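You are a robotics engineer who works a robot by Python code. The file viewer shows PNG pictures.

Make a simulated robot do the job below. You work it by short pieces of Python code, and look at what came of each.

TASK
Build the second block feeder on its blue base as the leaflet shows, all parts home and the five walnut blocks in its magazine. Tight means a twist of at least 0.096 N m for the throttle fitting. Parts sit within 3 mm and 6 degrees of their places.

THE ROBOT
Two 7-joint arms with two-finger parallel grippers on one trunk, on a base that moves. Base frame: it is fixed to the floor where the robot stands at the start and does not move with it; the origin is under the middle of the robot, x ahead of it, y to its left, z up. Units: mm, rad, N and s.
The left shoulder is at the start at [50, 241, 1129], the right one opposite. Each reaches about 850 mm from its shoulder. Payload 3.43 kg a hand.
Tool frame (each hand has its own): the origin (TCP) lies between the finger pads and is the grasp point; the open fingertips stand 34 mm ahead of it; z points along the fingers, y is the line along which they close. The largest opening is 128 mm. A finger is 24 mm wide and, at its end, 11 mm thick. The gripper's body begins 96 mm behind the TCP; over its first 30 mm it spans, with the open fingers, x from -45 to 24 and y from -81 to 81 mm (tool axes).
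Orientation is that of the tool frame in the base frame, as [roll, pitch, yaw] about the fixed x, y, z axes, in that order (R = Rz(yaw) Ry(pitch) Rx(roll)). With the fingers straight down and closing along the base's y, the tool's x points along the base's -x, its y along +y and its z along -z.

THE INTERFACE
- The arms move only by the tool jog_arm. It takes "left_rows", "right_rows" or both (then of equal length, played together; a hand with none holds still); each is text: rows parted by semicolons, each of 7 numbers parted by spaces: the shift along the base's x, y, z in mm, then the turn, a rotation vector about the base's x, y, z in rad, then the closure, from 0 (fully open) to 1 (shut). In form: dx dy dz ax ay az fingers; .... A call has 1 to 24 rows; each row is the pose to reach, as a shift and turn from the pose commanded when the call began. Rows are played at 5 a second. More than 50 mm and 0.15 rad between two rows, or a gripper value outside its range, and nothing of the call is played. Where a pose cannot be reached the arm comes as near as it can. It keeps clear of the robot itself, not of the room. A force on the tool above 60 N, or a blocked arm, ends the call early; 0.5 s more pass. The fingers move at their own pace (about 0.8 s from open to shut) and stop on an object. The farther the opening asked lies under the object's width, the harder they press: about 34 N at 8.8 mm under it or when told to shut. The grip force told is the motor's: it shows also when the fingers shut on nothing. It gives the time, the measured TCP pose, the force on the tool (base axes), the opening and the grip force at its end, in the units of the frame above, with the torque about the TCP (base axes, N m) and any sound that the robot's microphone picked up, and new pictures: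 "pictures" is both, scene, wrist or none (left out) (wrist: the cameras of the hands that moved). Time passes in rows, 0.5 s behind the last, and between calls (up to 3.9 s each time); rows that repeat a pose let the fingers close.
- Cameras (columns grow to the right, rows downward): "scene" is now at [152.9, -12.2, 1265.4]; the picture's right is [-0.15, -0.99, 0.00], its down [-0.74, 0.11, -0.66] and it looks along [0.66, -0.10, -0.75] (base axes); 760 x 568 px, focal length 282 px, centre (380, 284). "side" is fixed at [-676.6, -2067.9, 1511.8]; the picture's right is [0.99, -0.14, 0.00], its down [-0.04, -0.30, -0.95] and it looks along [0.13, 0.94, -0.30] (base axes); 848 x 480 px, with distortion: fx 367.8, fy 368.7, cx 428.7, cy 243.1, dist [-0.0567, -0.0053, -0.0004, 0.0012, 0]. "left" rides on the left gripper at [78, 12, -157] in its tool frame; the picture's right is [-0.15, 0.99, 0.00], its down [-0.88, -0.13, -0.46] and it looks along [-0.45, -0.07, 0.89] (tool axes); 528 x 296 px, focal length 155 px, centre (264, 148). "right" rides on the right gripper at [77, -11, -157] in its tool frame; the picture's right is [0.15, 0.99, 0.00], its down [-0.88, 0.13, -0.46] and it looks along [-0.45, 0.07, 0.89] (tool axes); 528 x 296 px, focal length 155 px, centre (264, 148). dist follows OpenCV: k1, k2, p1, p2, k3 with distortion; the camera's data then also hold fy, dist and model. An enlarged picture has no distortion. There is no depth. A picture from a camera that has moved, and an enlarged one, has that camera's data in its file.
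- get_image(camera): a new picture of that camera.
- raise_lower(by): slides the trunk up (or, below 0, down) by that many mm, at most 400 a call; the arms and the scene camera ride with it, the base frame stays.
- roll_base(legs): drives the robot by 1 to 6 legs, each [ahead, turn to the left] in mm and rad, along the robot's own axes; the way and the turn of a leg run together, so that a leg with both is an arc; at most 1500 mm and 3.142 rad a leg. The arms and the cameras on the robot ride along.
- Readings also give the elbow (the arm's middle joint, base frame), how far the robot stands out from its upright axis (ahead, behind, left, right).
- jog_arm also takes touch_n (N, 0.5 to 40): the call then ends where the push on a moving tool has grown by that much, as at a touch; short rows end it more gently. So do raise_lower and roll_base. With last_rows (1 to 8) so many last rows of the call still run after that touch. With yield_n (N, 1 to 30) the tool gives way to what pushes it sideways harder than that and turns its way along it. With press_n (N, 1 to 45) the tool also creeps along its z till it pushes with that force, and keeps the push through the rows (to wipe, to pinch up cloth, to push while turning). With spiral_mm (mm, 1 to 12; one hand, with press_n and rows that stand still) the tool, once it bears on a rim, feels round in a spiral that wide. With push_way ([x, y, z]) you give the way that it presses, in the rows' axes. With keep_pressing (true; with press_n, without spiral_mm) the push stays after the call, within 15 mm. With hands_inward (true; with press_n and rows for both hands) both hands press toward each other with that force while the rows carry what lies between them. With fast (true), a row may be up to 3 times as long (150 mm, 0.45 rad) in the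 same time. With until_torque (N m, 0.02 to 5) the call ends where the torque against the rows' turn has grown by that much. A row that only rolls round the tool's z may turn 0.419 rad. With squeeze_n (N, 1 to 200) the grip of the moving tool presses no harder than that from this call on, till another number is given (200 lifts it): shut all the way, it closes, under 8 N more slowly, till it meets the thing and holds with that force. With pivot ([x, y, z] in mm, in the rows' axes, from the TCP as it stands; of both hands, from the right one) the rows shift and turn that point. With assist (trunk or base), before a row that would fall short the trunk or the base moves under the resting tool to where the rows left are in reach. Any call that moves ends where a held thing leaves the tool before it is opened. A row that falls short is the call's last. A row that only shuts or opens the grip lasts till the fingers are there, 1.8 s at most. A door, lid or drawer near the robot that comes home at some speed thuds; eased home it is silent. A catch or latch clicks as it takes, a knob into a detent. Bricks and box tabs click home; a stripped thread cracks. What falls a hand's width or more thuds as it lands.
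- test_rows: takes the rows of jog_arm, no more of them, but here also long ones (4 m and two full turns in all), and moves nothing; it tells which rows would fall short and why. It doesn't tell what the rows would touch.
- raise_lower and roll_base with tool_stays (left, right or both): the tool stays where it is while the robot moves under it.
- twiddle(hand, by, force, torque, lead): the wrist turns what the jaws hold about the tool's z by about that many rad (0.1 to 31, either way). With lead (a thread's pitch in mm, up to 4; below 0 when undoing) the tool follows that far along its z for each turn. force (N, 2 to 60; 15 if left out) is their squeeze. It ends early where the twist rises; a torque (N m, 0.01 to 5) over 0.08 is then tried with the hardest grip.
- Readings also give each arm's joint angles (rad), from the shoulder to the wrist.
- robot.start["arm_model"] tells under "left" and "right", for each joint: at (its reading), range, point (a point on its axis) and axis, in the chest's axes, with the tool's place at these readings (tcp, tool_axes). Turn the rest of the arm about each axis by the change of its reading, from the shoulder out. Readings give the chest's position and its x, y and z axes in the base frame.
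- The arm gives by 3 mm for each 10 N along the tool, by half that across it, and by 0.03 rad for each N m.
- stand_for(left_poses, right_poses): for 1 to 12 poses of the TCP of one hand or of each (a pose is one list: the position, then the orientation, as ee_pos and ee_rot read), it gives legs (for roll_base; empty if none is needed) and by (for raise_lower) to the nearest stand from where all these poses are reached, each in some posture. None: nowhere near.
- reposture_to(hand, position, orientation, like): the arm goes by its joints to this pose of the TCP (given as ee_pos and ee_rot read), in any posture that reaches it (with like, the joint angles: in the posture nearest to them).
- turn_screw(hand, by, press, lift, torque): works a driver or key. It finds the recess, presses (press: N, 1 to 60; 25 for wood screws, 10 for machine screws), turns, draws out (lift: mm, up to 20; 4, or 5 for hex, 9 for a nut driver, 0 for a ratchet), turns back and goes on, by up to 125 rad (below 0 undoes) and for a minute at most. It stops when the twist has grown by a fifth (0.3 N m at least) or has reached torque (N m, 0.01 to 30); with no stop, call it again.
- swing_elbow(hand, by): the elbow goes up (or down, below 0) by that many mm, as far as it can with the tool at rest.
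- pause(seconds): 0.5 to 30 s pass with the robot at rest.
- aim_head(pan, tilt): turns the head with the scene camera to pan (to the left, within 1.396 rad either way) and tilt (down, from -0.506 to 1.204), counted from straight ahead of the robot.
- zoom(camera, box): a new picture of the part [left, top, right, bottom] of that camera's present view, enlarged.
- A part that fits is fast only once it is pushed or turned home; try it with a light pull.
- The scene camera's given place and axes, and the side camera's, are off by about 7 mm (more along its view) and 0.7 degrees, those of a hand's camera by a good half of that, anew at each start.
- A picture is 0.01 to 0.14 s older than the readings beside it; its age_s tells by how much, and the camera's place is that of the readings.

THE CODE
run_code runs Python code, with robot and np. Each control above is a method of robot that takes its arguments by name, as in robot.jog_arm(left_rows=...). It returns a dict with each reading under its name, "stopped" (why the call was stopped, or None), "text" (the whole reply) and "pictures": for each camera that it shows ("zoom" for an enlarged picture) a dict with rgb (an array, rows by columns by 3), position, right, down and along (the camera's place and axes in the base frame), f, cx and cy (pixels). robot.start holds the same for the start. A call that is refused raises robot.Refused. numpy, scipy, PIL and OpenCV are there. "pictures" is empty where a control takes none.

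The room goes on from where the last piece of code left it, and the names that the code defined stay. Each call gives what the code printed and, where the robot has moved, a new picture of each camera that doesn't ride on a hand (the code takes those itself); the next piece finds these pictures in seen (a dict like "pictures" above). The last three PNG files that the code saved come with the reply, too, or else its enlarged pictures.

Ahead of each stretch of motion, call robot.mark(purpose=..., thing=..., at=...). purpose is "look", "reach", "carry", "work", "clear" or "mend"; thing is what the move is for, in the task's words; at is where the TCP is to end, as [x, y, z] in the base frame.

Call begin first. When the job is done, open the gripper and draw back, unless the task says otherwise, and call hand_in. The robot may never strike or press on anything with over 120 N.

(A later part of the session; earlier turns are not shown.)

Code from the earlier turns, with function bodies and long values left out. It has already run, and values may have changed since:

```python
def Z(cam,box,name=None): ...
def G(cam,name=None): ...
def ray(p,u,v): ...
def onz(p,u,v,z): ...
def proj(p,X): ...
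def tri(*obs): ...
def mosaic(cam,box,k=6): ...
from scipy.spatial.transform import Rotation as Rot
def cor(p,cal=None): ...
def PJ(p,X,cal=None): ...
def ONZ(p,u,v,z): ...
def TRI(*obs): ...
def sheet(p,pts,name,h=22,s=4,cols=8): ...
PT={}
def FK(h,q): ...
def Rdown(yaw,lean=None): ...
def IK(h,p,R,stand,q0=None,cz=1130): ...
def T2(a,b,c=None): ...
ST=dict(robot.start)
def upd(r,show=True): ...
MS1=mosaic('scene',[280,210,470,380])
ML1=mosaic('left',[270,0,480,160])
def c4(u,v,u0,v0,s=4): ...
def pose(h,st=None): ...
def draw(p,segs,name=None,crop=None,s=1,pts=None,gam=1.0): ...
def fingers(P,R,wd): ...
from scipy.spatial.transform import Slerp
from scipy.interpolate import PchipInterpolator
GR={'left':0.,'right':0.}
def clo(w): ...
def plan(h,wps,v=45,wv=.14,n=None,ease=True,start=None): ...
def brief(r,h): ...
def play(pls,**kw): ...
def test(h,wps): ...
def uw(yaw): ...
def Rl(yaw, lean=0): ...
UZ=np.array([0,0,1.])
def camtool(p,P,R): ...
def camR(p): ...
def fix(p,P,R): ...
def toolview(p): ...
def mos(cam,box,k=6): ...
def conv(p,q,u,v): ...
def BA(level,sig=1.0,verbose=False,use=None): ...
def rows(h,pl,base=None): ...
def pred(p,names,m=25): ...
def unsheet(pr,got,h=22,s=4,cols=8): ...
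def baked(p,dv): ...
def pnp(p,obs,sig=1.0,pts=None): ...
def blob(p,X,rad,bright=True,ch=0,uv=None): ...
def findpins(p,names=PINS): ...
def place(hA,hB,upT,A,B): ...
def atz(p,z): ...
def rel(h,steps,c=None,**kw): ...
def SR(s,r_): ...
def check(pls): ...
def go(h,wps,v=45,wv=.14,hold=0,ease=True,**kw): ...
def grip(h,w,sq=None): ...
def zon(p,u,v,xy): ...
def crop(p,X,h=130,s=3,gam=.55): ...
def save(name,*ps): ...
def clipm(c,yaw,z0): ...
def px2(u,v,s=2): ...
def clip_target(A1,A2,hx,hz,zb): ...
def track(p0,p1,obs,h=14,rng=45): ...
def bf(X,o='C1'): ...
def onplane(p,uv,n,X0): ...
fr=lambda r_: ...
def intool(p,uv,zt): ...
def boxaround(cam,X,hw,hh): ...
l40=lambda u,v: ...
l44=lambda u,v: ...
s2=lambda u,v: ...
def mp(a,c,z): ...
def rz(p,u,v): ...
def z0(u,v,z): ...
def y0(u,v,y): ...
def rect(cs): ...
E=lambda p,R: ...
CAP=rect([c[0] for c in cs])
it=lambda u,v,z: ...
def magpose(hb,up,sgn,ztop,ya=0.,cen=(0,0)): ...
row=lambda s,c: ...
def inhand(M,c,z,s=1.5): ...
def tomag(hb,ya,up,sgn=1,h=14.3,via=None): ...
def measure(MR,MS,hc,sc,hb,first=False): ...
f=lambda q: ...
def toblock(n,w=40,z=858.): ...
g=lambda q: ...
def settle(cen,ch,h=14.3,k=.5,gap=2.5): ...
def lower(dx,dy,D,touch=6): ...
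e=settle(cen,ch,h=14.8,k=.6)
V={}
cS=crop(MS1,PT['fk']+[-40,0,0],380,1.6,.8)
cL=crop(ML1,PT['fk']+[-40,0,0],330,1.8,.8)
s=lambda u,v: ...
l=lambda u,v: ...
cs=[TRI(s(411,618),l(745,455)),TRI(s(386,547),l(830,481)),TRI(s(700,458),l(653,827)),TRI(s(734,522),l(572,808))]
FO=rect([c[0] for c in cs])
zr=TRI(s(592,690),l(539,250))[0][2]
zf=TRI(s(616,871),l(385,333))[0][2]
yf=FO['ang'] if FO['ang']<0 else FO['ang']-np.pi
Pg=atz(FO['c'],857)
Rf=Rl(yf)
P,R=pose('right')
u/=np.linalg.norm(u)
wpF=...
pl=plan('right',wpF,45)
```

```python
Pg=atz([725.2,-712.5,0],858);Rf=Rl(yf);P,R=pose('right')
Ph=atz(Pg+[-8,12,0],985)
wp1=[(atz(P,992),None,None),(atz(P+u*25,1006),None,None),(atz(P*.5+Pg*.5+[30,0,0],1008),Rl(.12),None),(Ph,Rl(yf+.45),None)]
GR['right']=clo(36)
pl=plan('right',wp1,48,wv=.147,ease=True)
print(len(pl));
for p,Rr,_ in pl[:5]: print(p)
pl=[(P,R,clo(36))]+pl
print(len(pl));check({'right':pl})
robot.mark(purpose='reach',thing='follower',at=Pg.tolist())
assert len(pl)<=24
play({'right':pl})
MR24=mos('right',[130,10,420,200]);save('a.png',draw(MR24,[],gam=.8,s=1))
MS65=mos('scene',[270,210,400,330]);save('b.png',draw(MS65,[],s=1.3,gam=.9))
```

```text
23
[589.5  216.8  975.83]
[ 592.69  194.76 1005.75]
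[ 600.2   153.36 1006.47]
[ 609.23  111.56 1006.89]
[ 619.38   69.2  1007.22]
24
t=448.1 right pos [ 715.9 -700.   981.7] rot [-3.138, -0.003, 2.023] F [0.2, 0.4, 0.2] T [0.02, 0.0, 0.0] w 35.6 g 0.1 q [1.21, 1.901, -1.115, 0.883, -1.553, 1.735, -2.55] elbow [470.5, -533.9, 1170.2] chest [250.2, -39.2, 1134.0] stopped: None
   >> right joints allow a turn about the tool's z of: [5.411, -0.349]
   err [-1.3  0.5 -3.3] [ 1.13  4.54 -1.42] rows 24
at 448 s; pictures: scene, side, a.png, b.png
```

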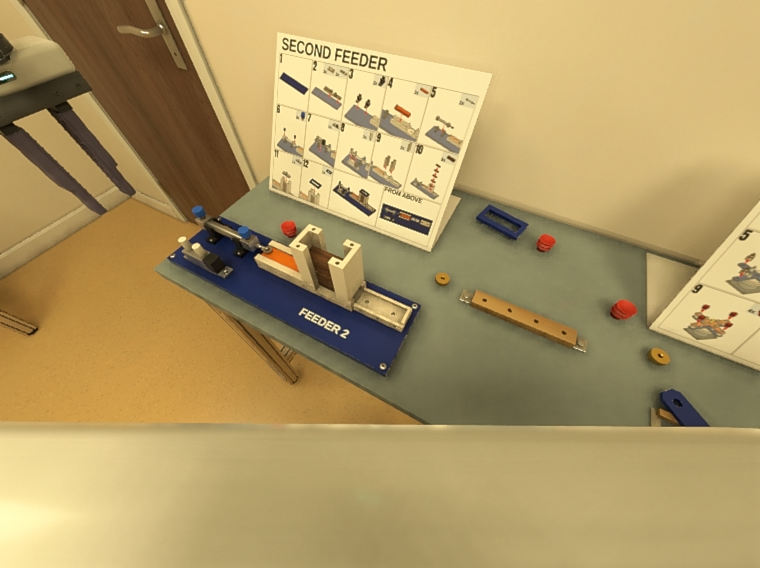

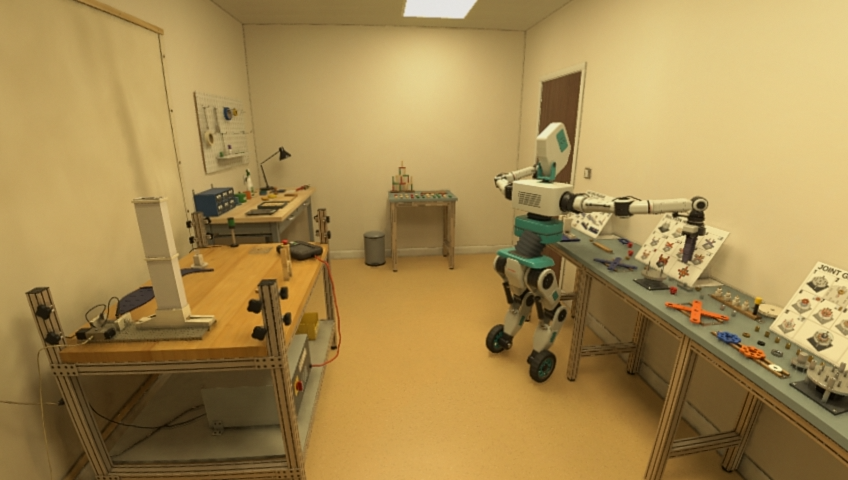

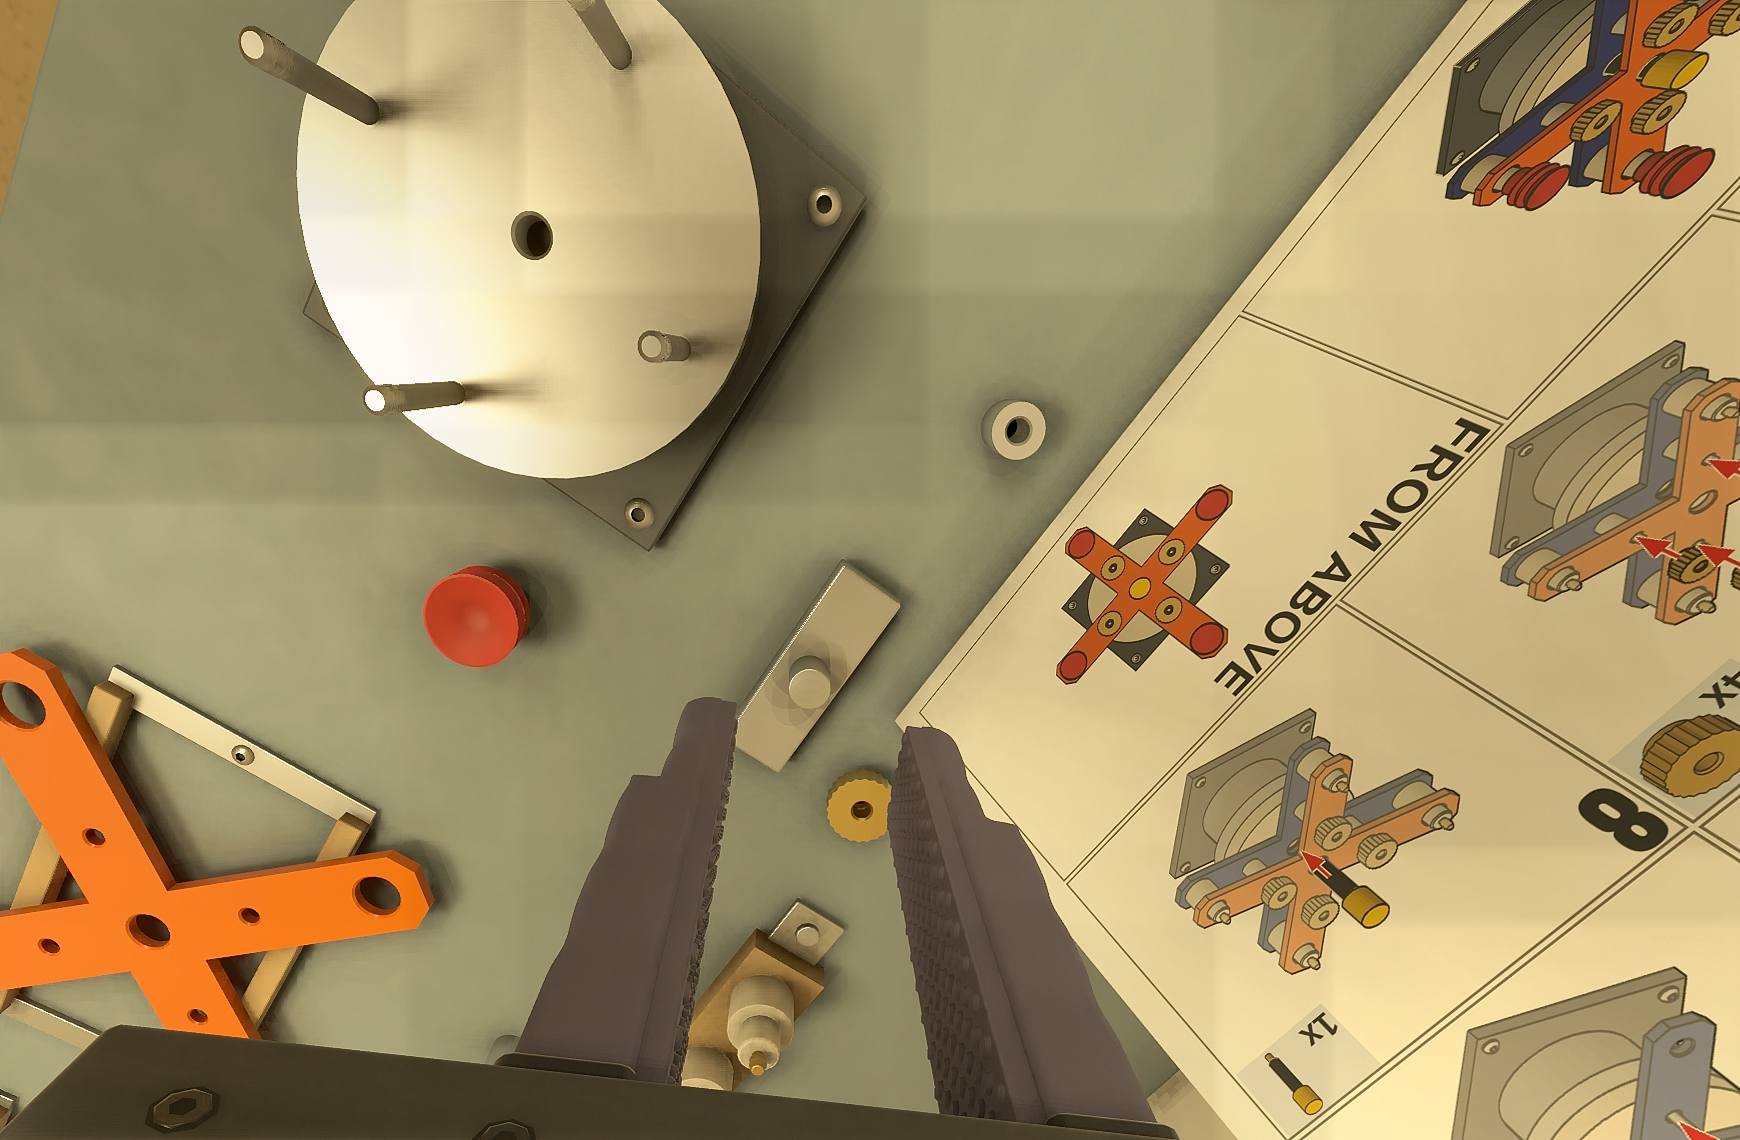

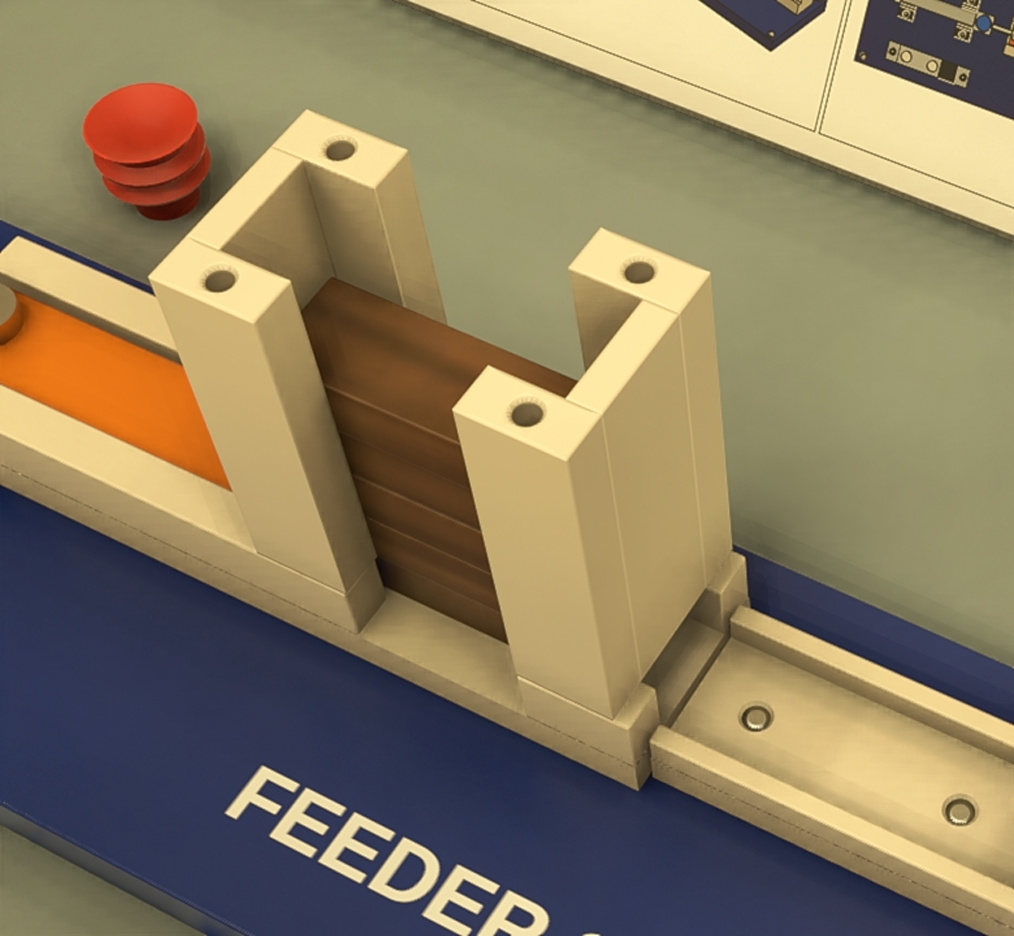

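```python
print(pose('right'), FO, CAP)
```

```text
(array([ 715.9, -700. ,  981.7]), array([[-0.44,  0.9 , -0.  ],
       [ 0.9 ,  0.44,  0.  ],
       [ 0.  , -0.  , -1.  ]])) {'c': array([ 725.47, -712.51,  830.13]), 'ang': np.float64(-1.5671679319076797), 'L': np.float64(73.89130575277338), 'W': np.float64(22.528089242947676), 'cs': array([[ 714.07, -675.57,  830.13],
       [ 736.62, -675.56,  830.31],
       [ 736.86, -749.13,  830.02],
       [ 714.36, -749.79,  830.06]])} {'c': array([903.25,  -9.63, 836.7 ]), 'ang': np.float64(1.3168804403036156), 'L': np.float64(95.51459305073547), 'W': np.float64(52.9159005229526), 'cs': array([[865.7 , -48.92, 835.79],
       [889.8 ,  43.7 , 836.21],
       [940.7 ,  29.49, 837.74],
       [916.81, -62.79, 837.07]])}
at 448 s; pictures: none, as the robot has not moved
```

```python
for q,z in [((845,561),830.1),((901,604),830.1),((778,772),830.1),((809,686),847)]:
    print(q,ONZ(MR24,*q,z))
for q,X in [((374,401),(598.6,-689.9,927.2)),((652,346),(641.1,-648.8,927.2)),((251,43),(557.1,-647.3,927.2)),((1018,430),(731.5,-612.8,840.4))]:
    print(q,ONZ(MR24,*q,X[2]),X)
fc=FO['cs']
save('a.png',draw(MR24,[(fc[i],fc[(i+1)%4]) for i in range(4)],crop=[600,450,1050,900],s=2,gam=.7))
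print(ST.keys())
```

```text
(845, 561) [ 712.57 -675.64  830.1 ]
(901, 604) [ 736.11 -676.59  830.1 ]
(778, 772) [ 735.83 -750.42  830.1 ]
(809, 686) [ 723.62 -712.76  847.  ]
(374, 401) [ 598.62 -691.2   927.2 ] (598.6, -689.9, 927.2)
(652, 346) [ 641.46 -649.77  927.2 ] (641.1, -648.8, 927.2)
(251, 43) [ 557.43 -648.29  927.2 ] (557.1, -647.3, 927.2)
(1018, 430) [ 731.55 -614.3   840.4 ] (731.5, -612.8, 840.4)
dict_keys(['stopped', 'text', 'clock', 'left_ee_pos', 'left_ee_rot', 'left_contact_force', 'left_torque', 'left_width', 'left_grip_force', 'left_joint angles', 'left_elbow', 'right_ee_pos', 'right_ee_rot', 'right_contact_force', 'right_torque', 'right_width', 'right_grip_force', 'right_joint angles', 'right_elbow', 'trunk travel left (down, up)', 'robot x, y, heading', 'stands out', 'chest position', 'chest axes', 'head pan, tilt', 'pictures', 'arm_model', "left joints allow a turn about the tool's z of", 'left_mean force', 'right_mean force', 'heard', 'left hand out of reach, approached as far as the arm can', 'right hand out of reach, approached as far as the arm can', "right joints allow a turn about the tool's z of", 'stopped in row 6 (left hand)', 'stopped in row 4 (left hand)', 'stopped in row 6 (right hand)', 'stopped in row 8 (left hand)', 'stopped in row 5 (left hand)', 'fingers rolled', 'strokes', 'stopped in row 2 (left hand)', 'stopped in row 3 (left hand)', 'stopped in row 7 (left hand)', 'stopped in row 10 (right hand)', 'stopped in row 18 (left hand)', 'stopped in row 5 (right hand)', 'stopped in row 16 (right hand)', 'stopped in row 14 (right hand)', 'stopped in row 12 (right hand)'])
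at 448 s; pictures: a.png
```

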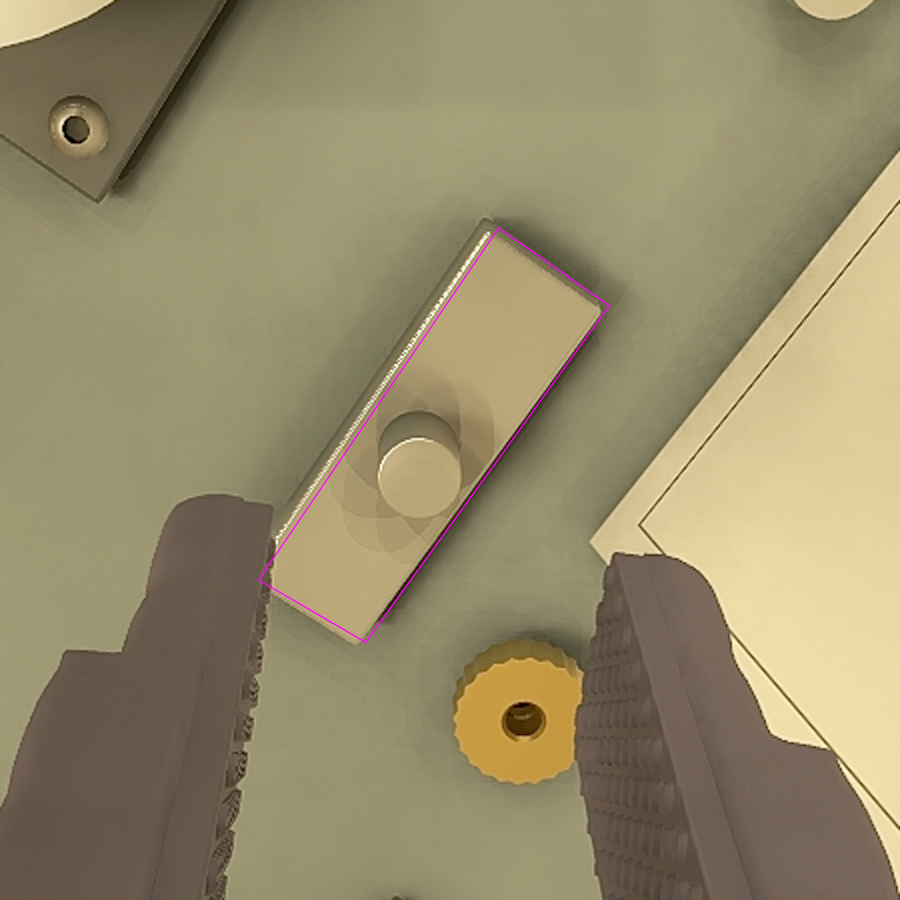

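```python
yf=FO['ang'];Rf=Rl(yf);Pg=np.array([724.7,-712.8,858.])
robot.mark(purpose='reach',thing='follower',at=[724.7,-712.8,855.5])
r=go('right',[(atz(Pg,915),Rf,None),(Pg,Rf,None)],v=30)
MR25=mos('right',[150,0,400,200])
save('a.png',draw(MR25,[(fc[i],fc[(i+1)%4]) for i in range(4)],crop=[350,250,1150,1100],s=1.2,gam=.7))
```

```text
t=450.0 right pos [ 725.6 -711.9  861.1] rot [3.141, 0.01, 1.576] F [-0.1, 0.7, 1.7] T [-0.04, 0.0, 0.02] w 35.6 g 0.0 q [1.276, 1.826, -1.63, 0.806, -1.281, 1.372, -2.159] elbow [490.6, -529.1, 1148.4] chest [250.2, -39.2, 1134.1] stopped: None
   >> right joints allow a turn about the tool's z of: [5.236, -0.873]
   err [0.9 0.9 3.1] [-10.    -0.64   1.58] rows 7
at 450 s; pictures: scene, side, a.png
```

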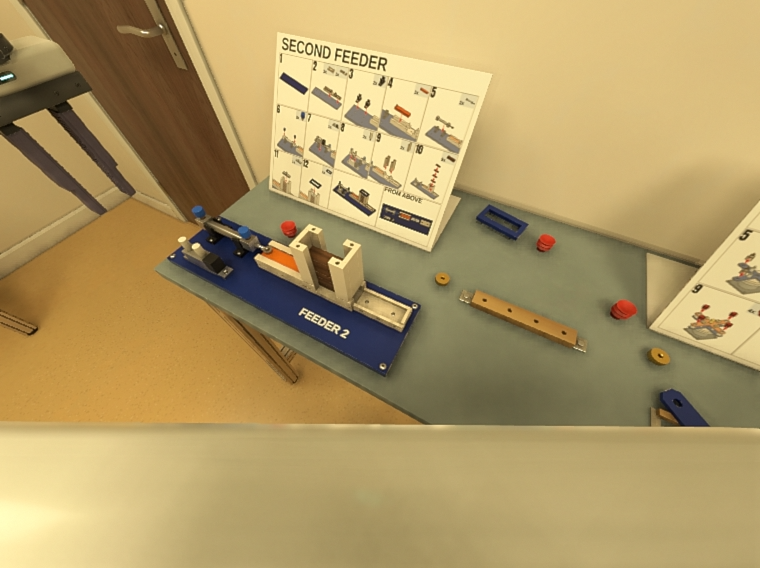

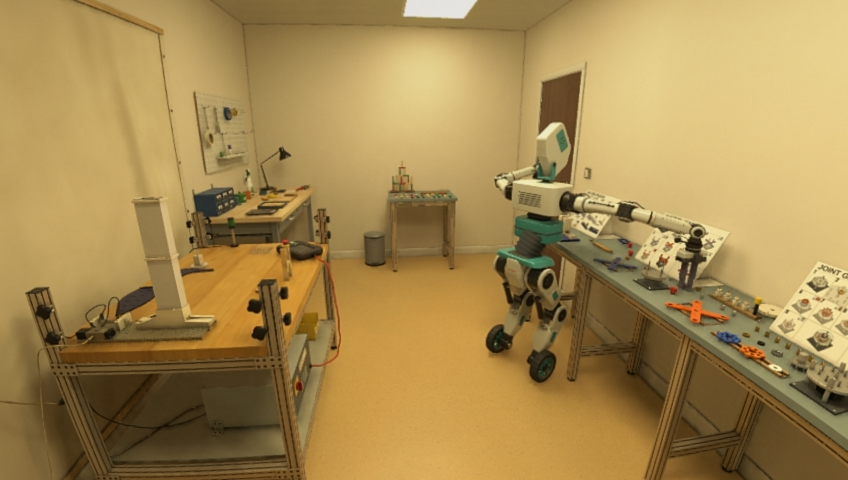

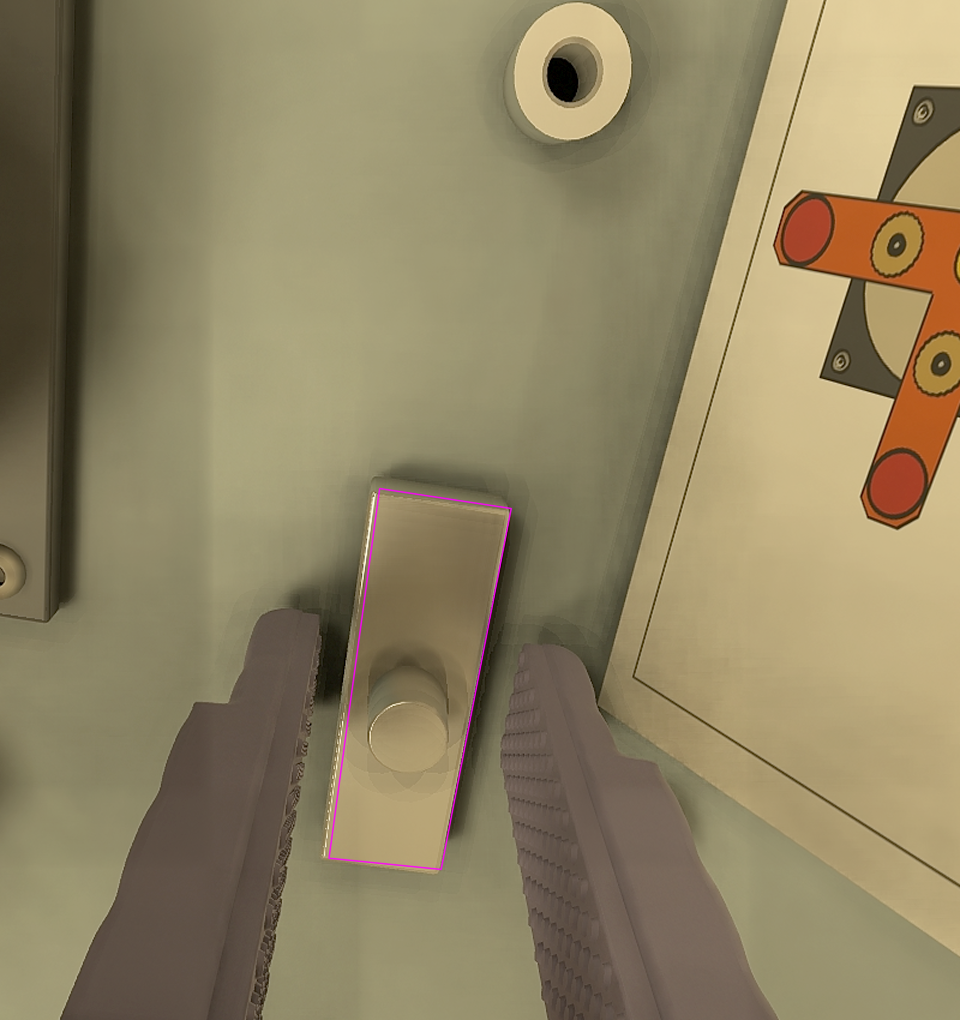

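```python
def d2n(u,v,s,u0,v0): a=px2(u,v,s);return (a[0]+u0,a[1]+v0)
cs=[ONZ(MR25,*d2n(*q,1.2,350,250),830.1) for q in [(372,490),(510,509),(441,872),(324,860)]]
print(rect(cs))
print('knob',TRI((MR25,*d2n(407,737,1.2,350,250)),(MR24,809.5,688.5)))
save('a.png',draw(MR25,[],crop=[580,620,820,1010],s=3,gam=.8))
```

```text
{'c': array([ 725.01, -713.03,  830.1 ]), 'ang': np.float64(-1.5633119265890094), 'L': np.float64(74.16701305045211), 'W': np.float64(23.574839514365195), 'cs': array([[ 712.92, -676.08,  830.1 ],
       [ 736.55, -675.8 ,  830.1 ],
       [ 737.04, -749.78,  830.1 ],
       [ 713.53, -750.44,  830.1 ]])}
knob (array([ 724.62, -713.95,  844.81]), [0.0, 0.0])
at 450 s; pictures: a.png
```

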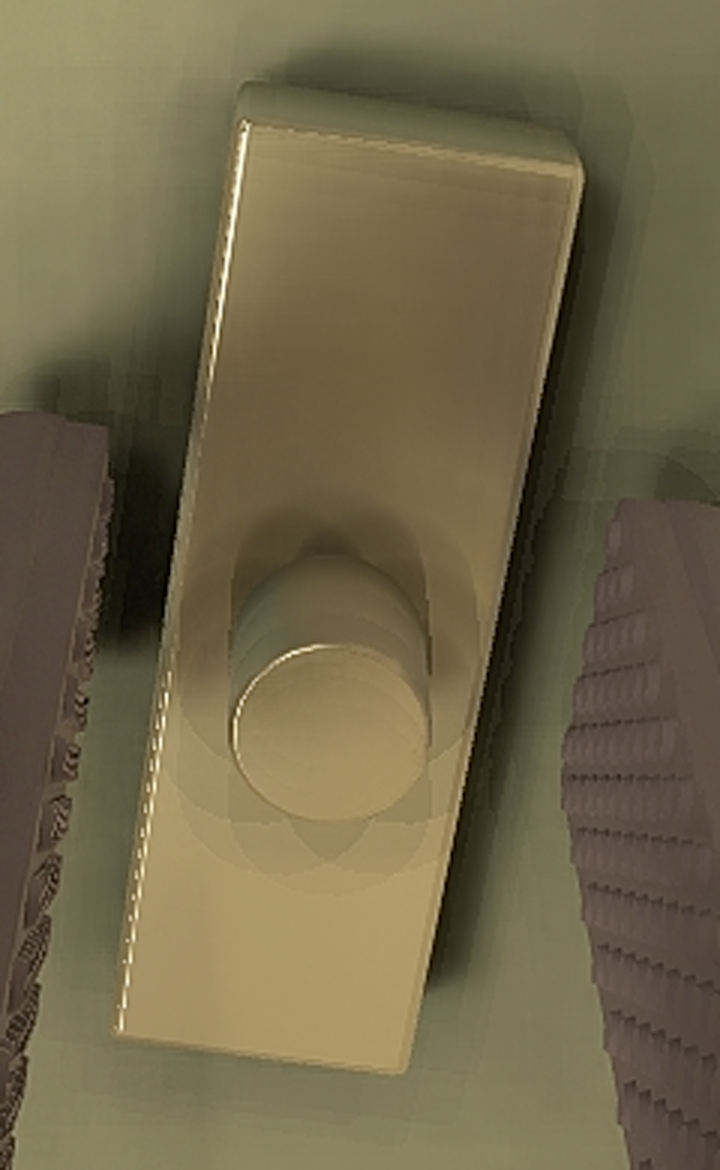

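```python
r=rel('right',[(0,-.2,-2.2,.002,0,0),(0,-.3,-3.8,.003,0,0)],touch_n=6)
P,R=pose('right')
if P[2]<857.5 and not r['stopped']:
    r=grip('right',6)
    MR26=mos('right',[150,0,400,200])
    save('a.png',draw(MR26,[],crop=[560,600,840,1020],s=2.5,gam=.8))
```

```text
t=450.7 right pos [ 726.1 -713.4  858. ] rot [3.141, 0.009, 1.576] F [-0.1, -0.1, -0.2] T [0.0, 0.0, 0.0] w 35.6 g 0.2 q [1.278, 1.815, -1.646, 0.792, -1.271, 1.365, -2.166] elbow [489.7, -530.9, 1148.7] chest [250.2, -39.3, 1134.0] stopped: None
   >> right joints allow a turn about the tool's z of: [5.236, -0.698]
at 451 s; pictures: scene, side
```

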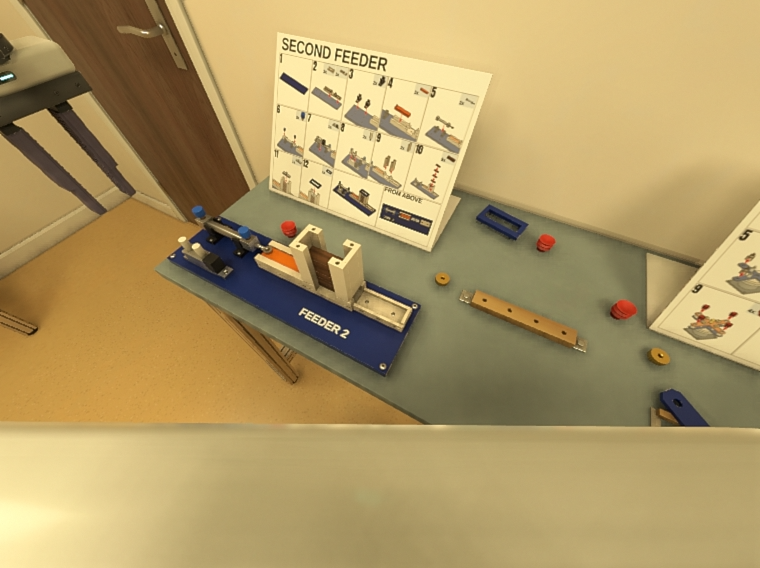

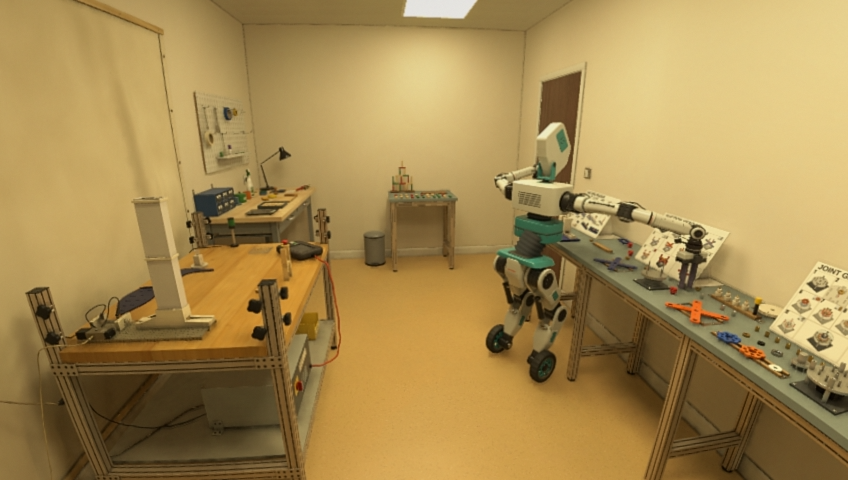

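```python
r=rel('right',[(-.7,0,-2.2)],touch_n=6)
P,R=pose('right')
if P[2]<857.5 and not r['stopped']:
    r=grip('right',6)
    MR26=mos('right',[150,0,400,200])
    save('a.png',draw(MR26,[],crop=[560,600,840,1020],s=2.5,gam=.8))
```

```text
t=451.3 right pos [ 726.9 -712.5  854.3] rot [3.141, 0.01, 1.576] F [0.1, 0.2, -0.2] T [0.0, -0.02, 0.01] w 35.6 g 0.1 q [1.279, 1.813, -1.658, 0.792, -1.262, 1.356, -2.168] elbow [492.3, -529.4, 1146.5] chest [250.3, -39.3, 1134.0] stopped: None
   >> right joints allow a turn about the tool's z of: [5.236, -0.698]
t=452.0 right pos [ 726.9 -712.   854.2] rot [-3.137, 0.001, 1.576] F [-0.3, 0.8, 0.5] T [-0.01, -0.01, 0.0] w 23.6 g 34.4 q [1.279, 1.806, -1.66, 0.777, -1.257, 1.365, -2.176] elbow [496.0, -527.7, 1149.3] chest [250.2, -39.2, 1134.0] stopped: None
   >> right joints allow a turn about the tool's z of: [5.236, -0.698]
at 452 s; pictures: scene, side, a.png
```

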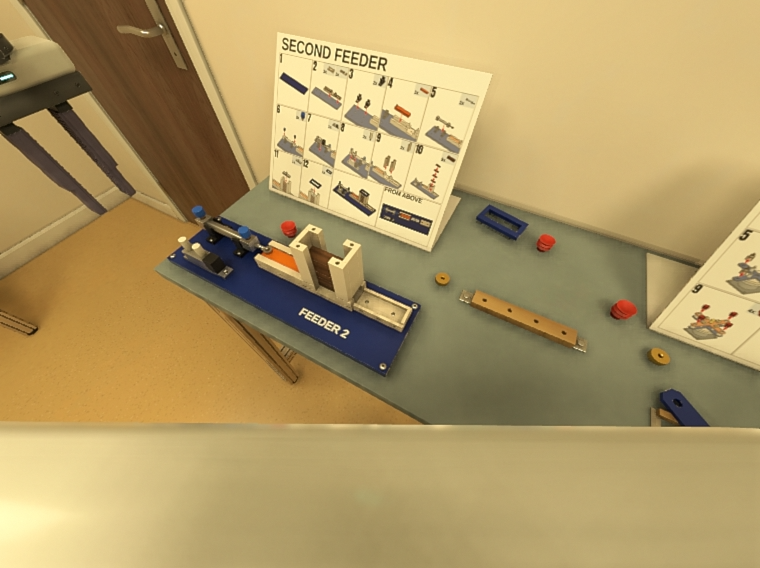

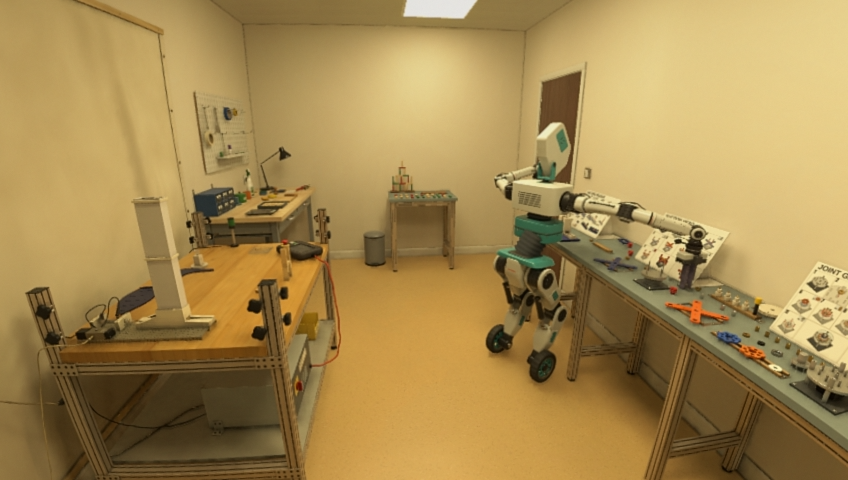

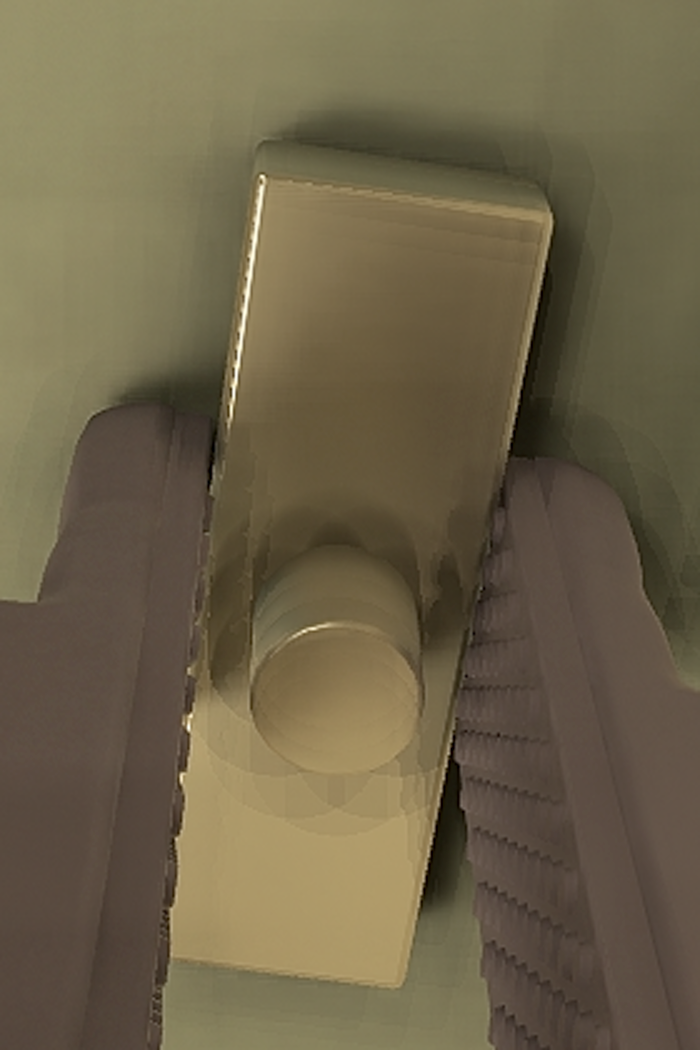

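```python
P,R=pose('right');zt=P[2]-830.1
cc=[d2n(*q,2.5,560,600) for q in [(256,176),(554,216),(405,990)]]
hb,ya=inhand(MR26,cc,zt,s=1)
upT=R.T@UZ;print(upT)
ya_=ya if abs(ya)<1.5 else ya-np.sign(ya)*np.pi
Pm,Rm=magpose(hb,upT,-1,951.2+10.2+7,ya=ya_,cen=(-.1,.1))
print(Pm,Rm, Rot.from_matrix(Rm@R.T).as_rotvec())
wps=[(atz(P,900),None,None),(P+[-6,8,130],None,None),(np.array([690,-560,1012]),None,None),(Pm+[6,-90,24],Rm,None),(Pm+[0,-10,12],Rm,None),(Pm,Rm,None)]
pl=plan('right',wps,v=45);print(len(pl));print(np.array([p[0] for p in pl]))
check({'right':pl})
```

```text
inhand [-1.67  0.23 24.1 ] L 73.99 W 23.8 ang -0.0032
[-0. -0. -1.]
[589.32 218.64 992.5 ] [[ 0.02  1.   -0.  ]
 [ 1.   -0.02 -0.  ]
 [-0.   -0.   -1.  ]] [-0.    0.   -0.03]
28
[[ 726.9  -712.    878.33]
 [ 726.49 -711.53  920.45]
 [ 723.52 -707.81  966.48]
 [ 719.19 -699.78  988.7 ]
 [ 711.63 -669.81  999.64]
 [ 702.06 -624.02 1007.35]
 [ 692.9  -576.07 1011.46]
 [ 685.77 -535.89 1012.38]
 [ 679.01 -496.64 1012.95]
 [ 672.37 -457.24 1013.46]
 [ 665.87 -417.71 1013.93]
 [ 659.51 -378.05 1014.35]
 [ 653.3  -338.28 1014.72]
 [ 647.25 -298.43 1015.06]
 [ 641.38 -258.5  1015.35]
 [ 635.69 -218.53 1015.6 ]
 [ 630.19 -178.51 1015.82]
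 [ 624.89 -138.48 1016.  ]
 [ 619.8   -98.44 1016.15]
 [ 614.93  -58.42 1016.27]
 [ 610.3   -18.43 1016.36]
 [ 605.9    21.52 1016.43]
 [ 601.75   61.39 1016.47]
 [ 597.86  101.19 1016.49]
 [ 594.15  141.28 1016.21]
 [ 590.45  183.43 1011.42]
 [ 589.32  209.78 1003.91]
 [ 589.32  218.64  992.5 ]]
at 452 s; pictures: scene, side
```

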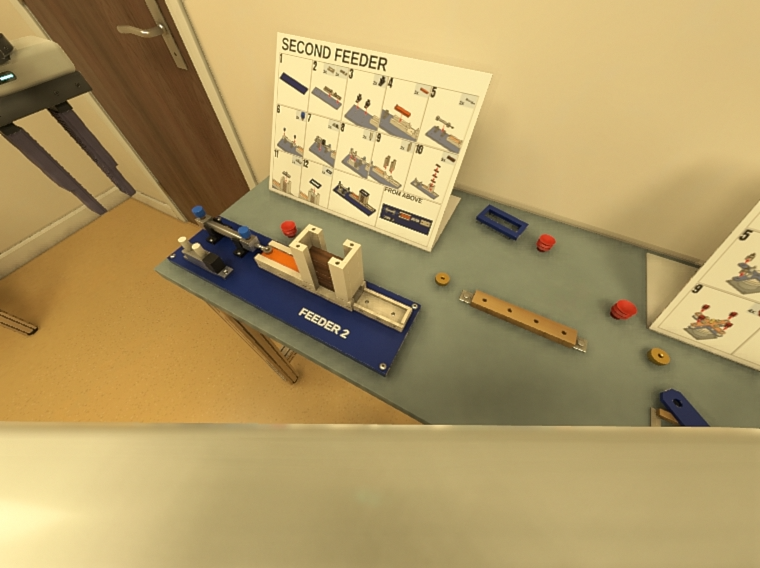

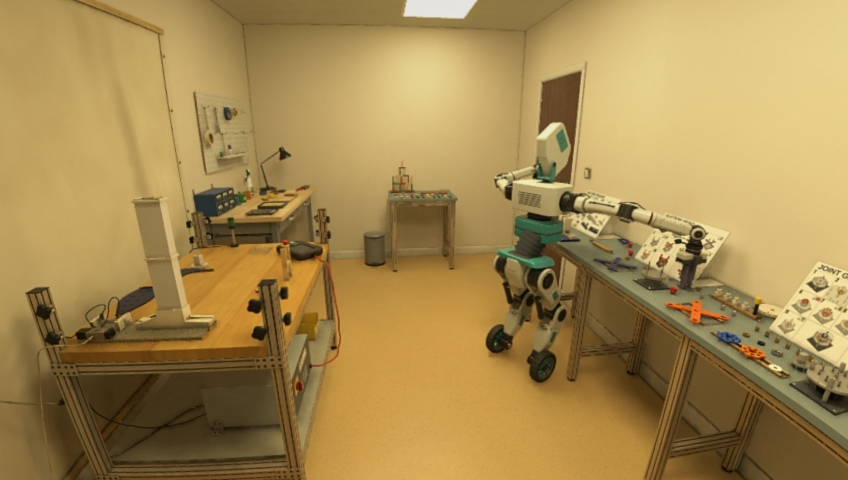

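```python
def arcplan(h,wps,first=(26,),last=(30,14),step=49.2):
    P0,R0=pose(h);Ps=[P0]+[np.array(w[0],float) for w in wps];Rs=[R0];Cs=[GR[h]]
    for w in wps:
        Rs.append(w[1] if w[1] is not None else Rs[-1]);Cs.append(w[2] if w[2] is not None else Cs[-1])
    T=np.concatenate([[0],np.cumsum([np.linalg.norm(b-a) for a,b in zip(Ps,Ps[1:])])])
    fp=PchipInterpolator(T,np.array(Ps));sl=Slerp(T,Rot.from_matrix(Rs))
    tt=np.linspace(0,T[-1],3000);s=np.concatenate([[0],np.cumsum(np.linalg.norm(np.diff(fp(tt),axis=0),axis=1))])
    rem=s[-1]-sum(first)-sum(last);n=int(np.ceil(rem/step))
    ss=np.cumsum(list(first)+[rem/n]*n+list(last));t=np.minimum(np.interp(ss,s,tt),T[-1])
    return [(fp(x),sl(x).as_matrix(),float(np.interp(x,T,Cs))) for x in t]
wps=[(atz(P,884),None,None),(np.array([718,-668,950.]),None,None),(np.array([692,-500,996.]),None,None),(Pm+[8,-90,20],Rm,None),(Pm+[0,-12,10],Rm,None),(Pm,Rm,None)]
pl=arcplan('right',wps);print(len(pl));print(np.array([p[0] for p in pl]))
check({'right':pl})
assert len(pl)<=24
robot.mark(purpose='carry',thing='follower',at=list(np.round(Pm-[0,0,38],1)))
r=play({'right':pl})
MR27=mos('right',[150,0,400,200]);MS66=mos('scene',[260,190,430,350])
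save('a.png',draw(MR27,[],crop=[400,200,1100,1100],s=1.3,gam=.8,pts=[PT[k] for k in ['HLF','HLN','HRF','HRN','pp','K2','B2','V2']]))
save('b.png',draw(MS66,[],s=1.4))
```

```text
23
[[ 726.9  -712.    880.2 ]
 [ 723.44 -695.51  923.59]
 [ 716.64 -660.47  954.44]
 [ 709.61 -617.33  973.  ]
 [ 702.76 -572.02  985.62]
 [ 695.88 -525.68  993.66]
 [ 688.74 -478.81  997.2 ]
 [ 681.38 -431.9   999.65]
 [ 673.89 -384.99 1001.86]
 [ 666.32 -338.09 1003.83]
 [ 658.71 -291.18 1005.58]
 [ 651.13 -244.26 1007.11]
 [ 643.61 -197.33 1008.43]
 [ 636.21 -150.37 1009.55]
 [ 628.97 -103.38 1010.49]
 [ 621.94  -56.36 1011.23]
 [ 615.16   -9.3  1011.8 ]
 [ 608.7    37.81 1012.2 ]
 [ 602.6    84.97 1012.43]
 [ 596.9   132.18 1012.48]
 [ 591.05  179.16 1008.53]
 [ 589.32  208.29 1001.84]
 [ 589.32  218.64  992.5 ]]
t=457.0 right pos [588.6 217.7 990.9] rot [3.142, 0.007, 1.546] F [0.5, 0.1, -1.4] T [-0.01, 0.01, -0.03] w 23.6 g 33.4 q [1.749, -0.037, -1.473, 1.368, -1.412, 1.702, 0.342] elbow [662.9, -71.0, 1186.0] chest [250.5, -40.0, 1129.8] stopped: None
   >> right joints allow a turn about the tool's z of: [2.967, -3.316]
   err [-0.72 -0.94 -1.6 ] [-6.09 -4.05 -4.25] rows 23
at 457 s; pictures: scene, side, a.png, b.png
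```

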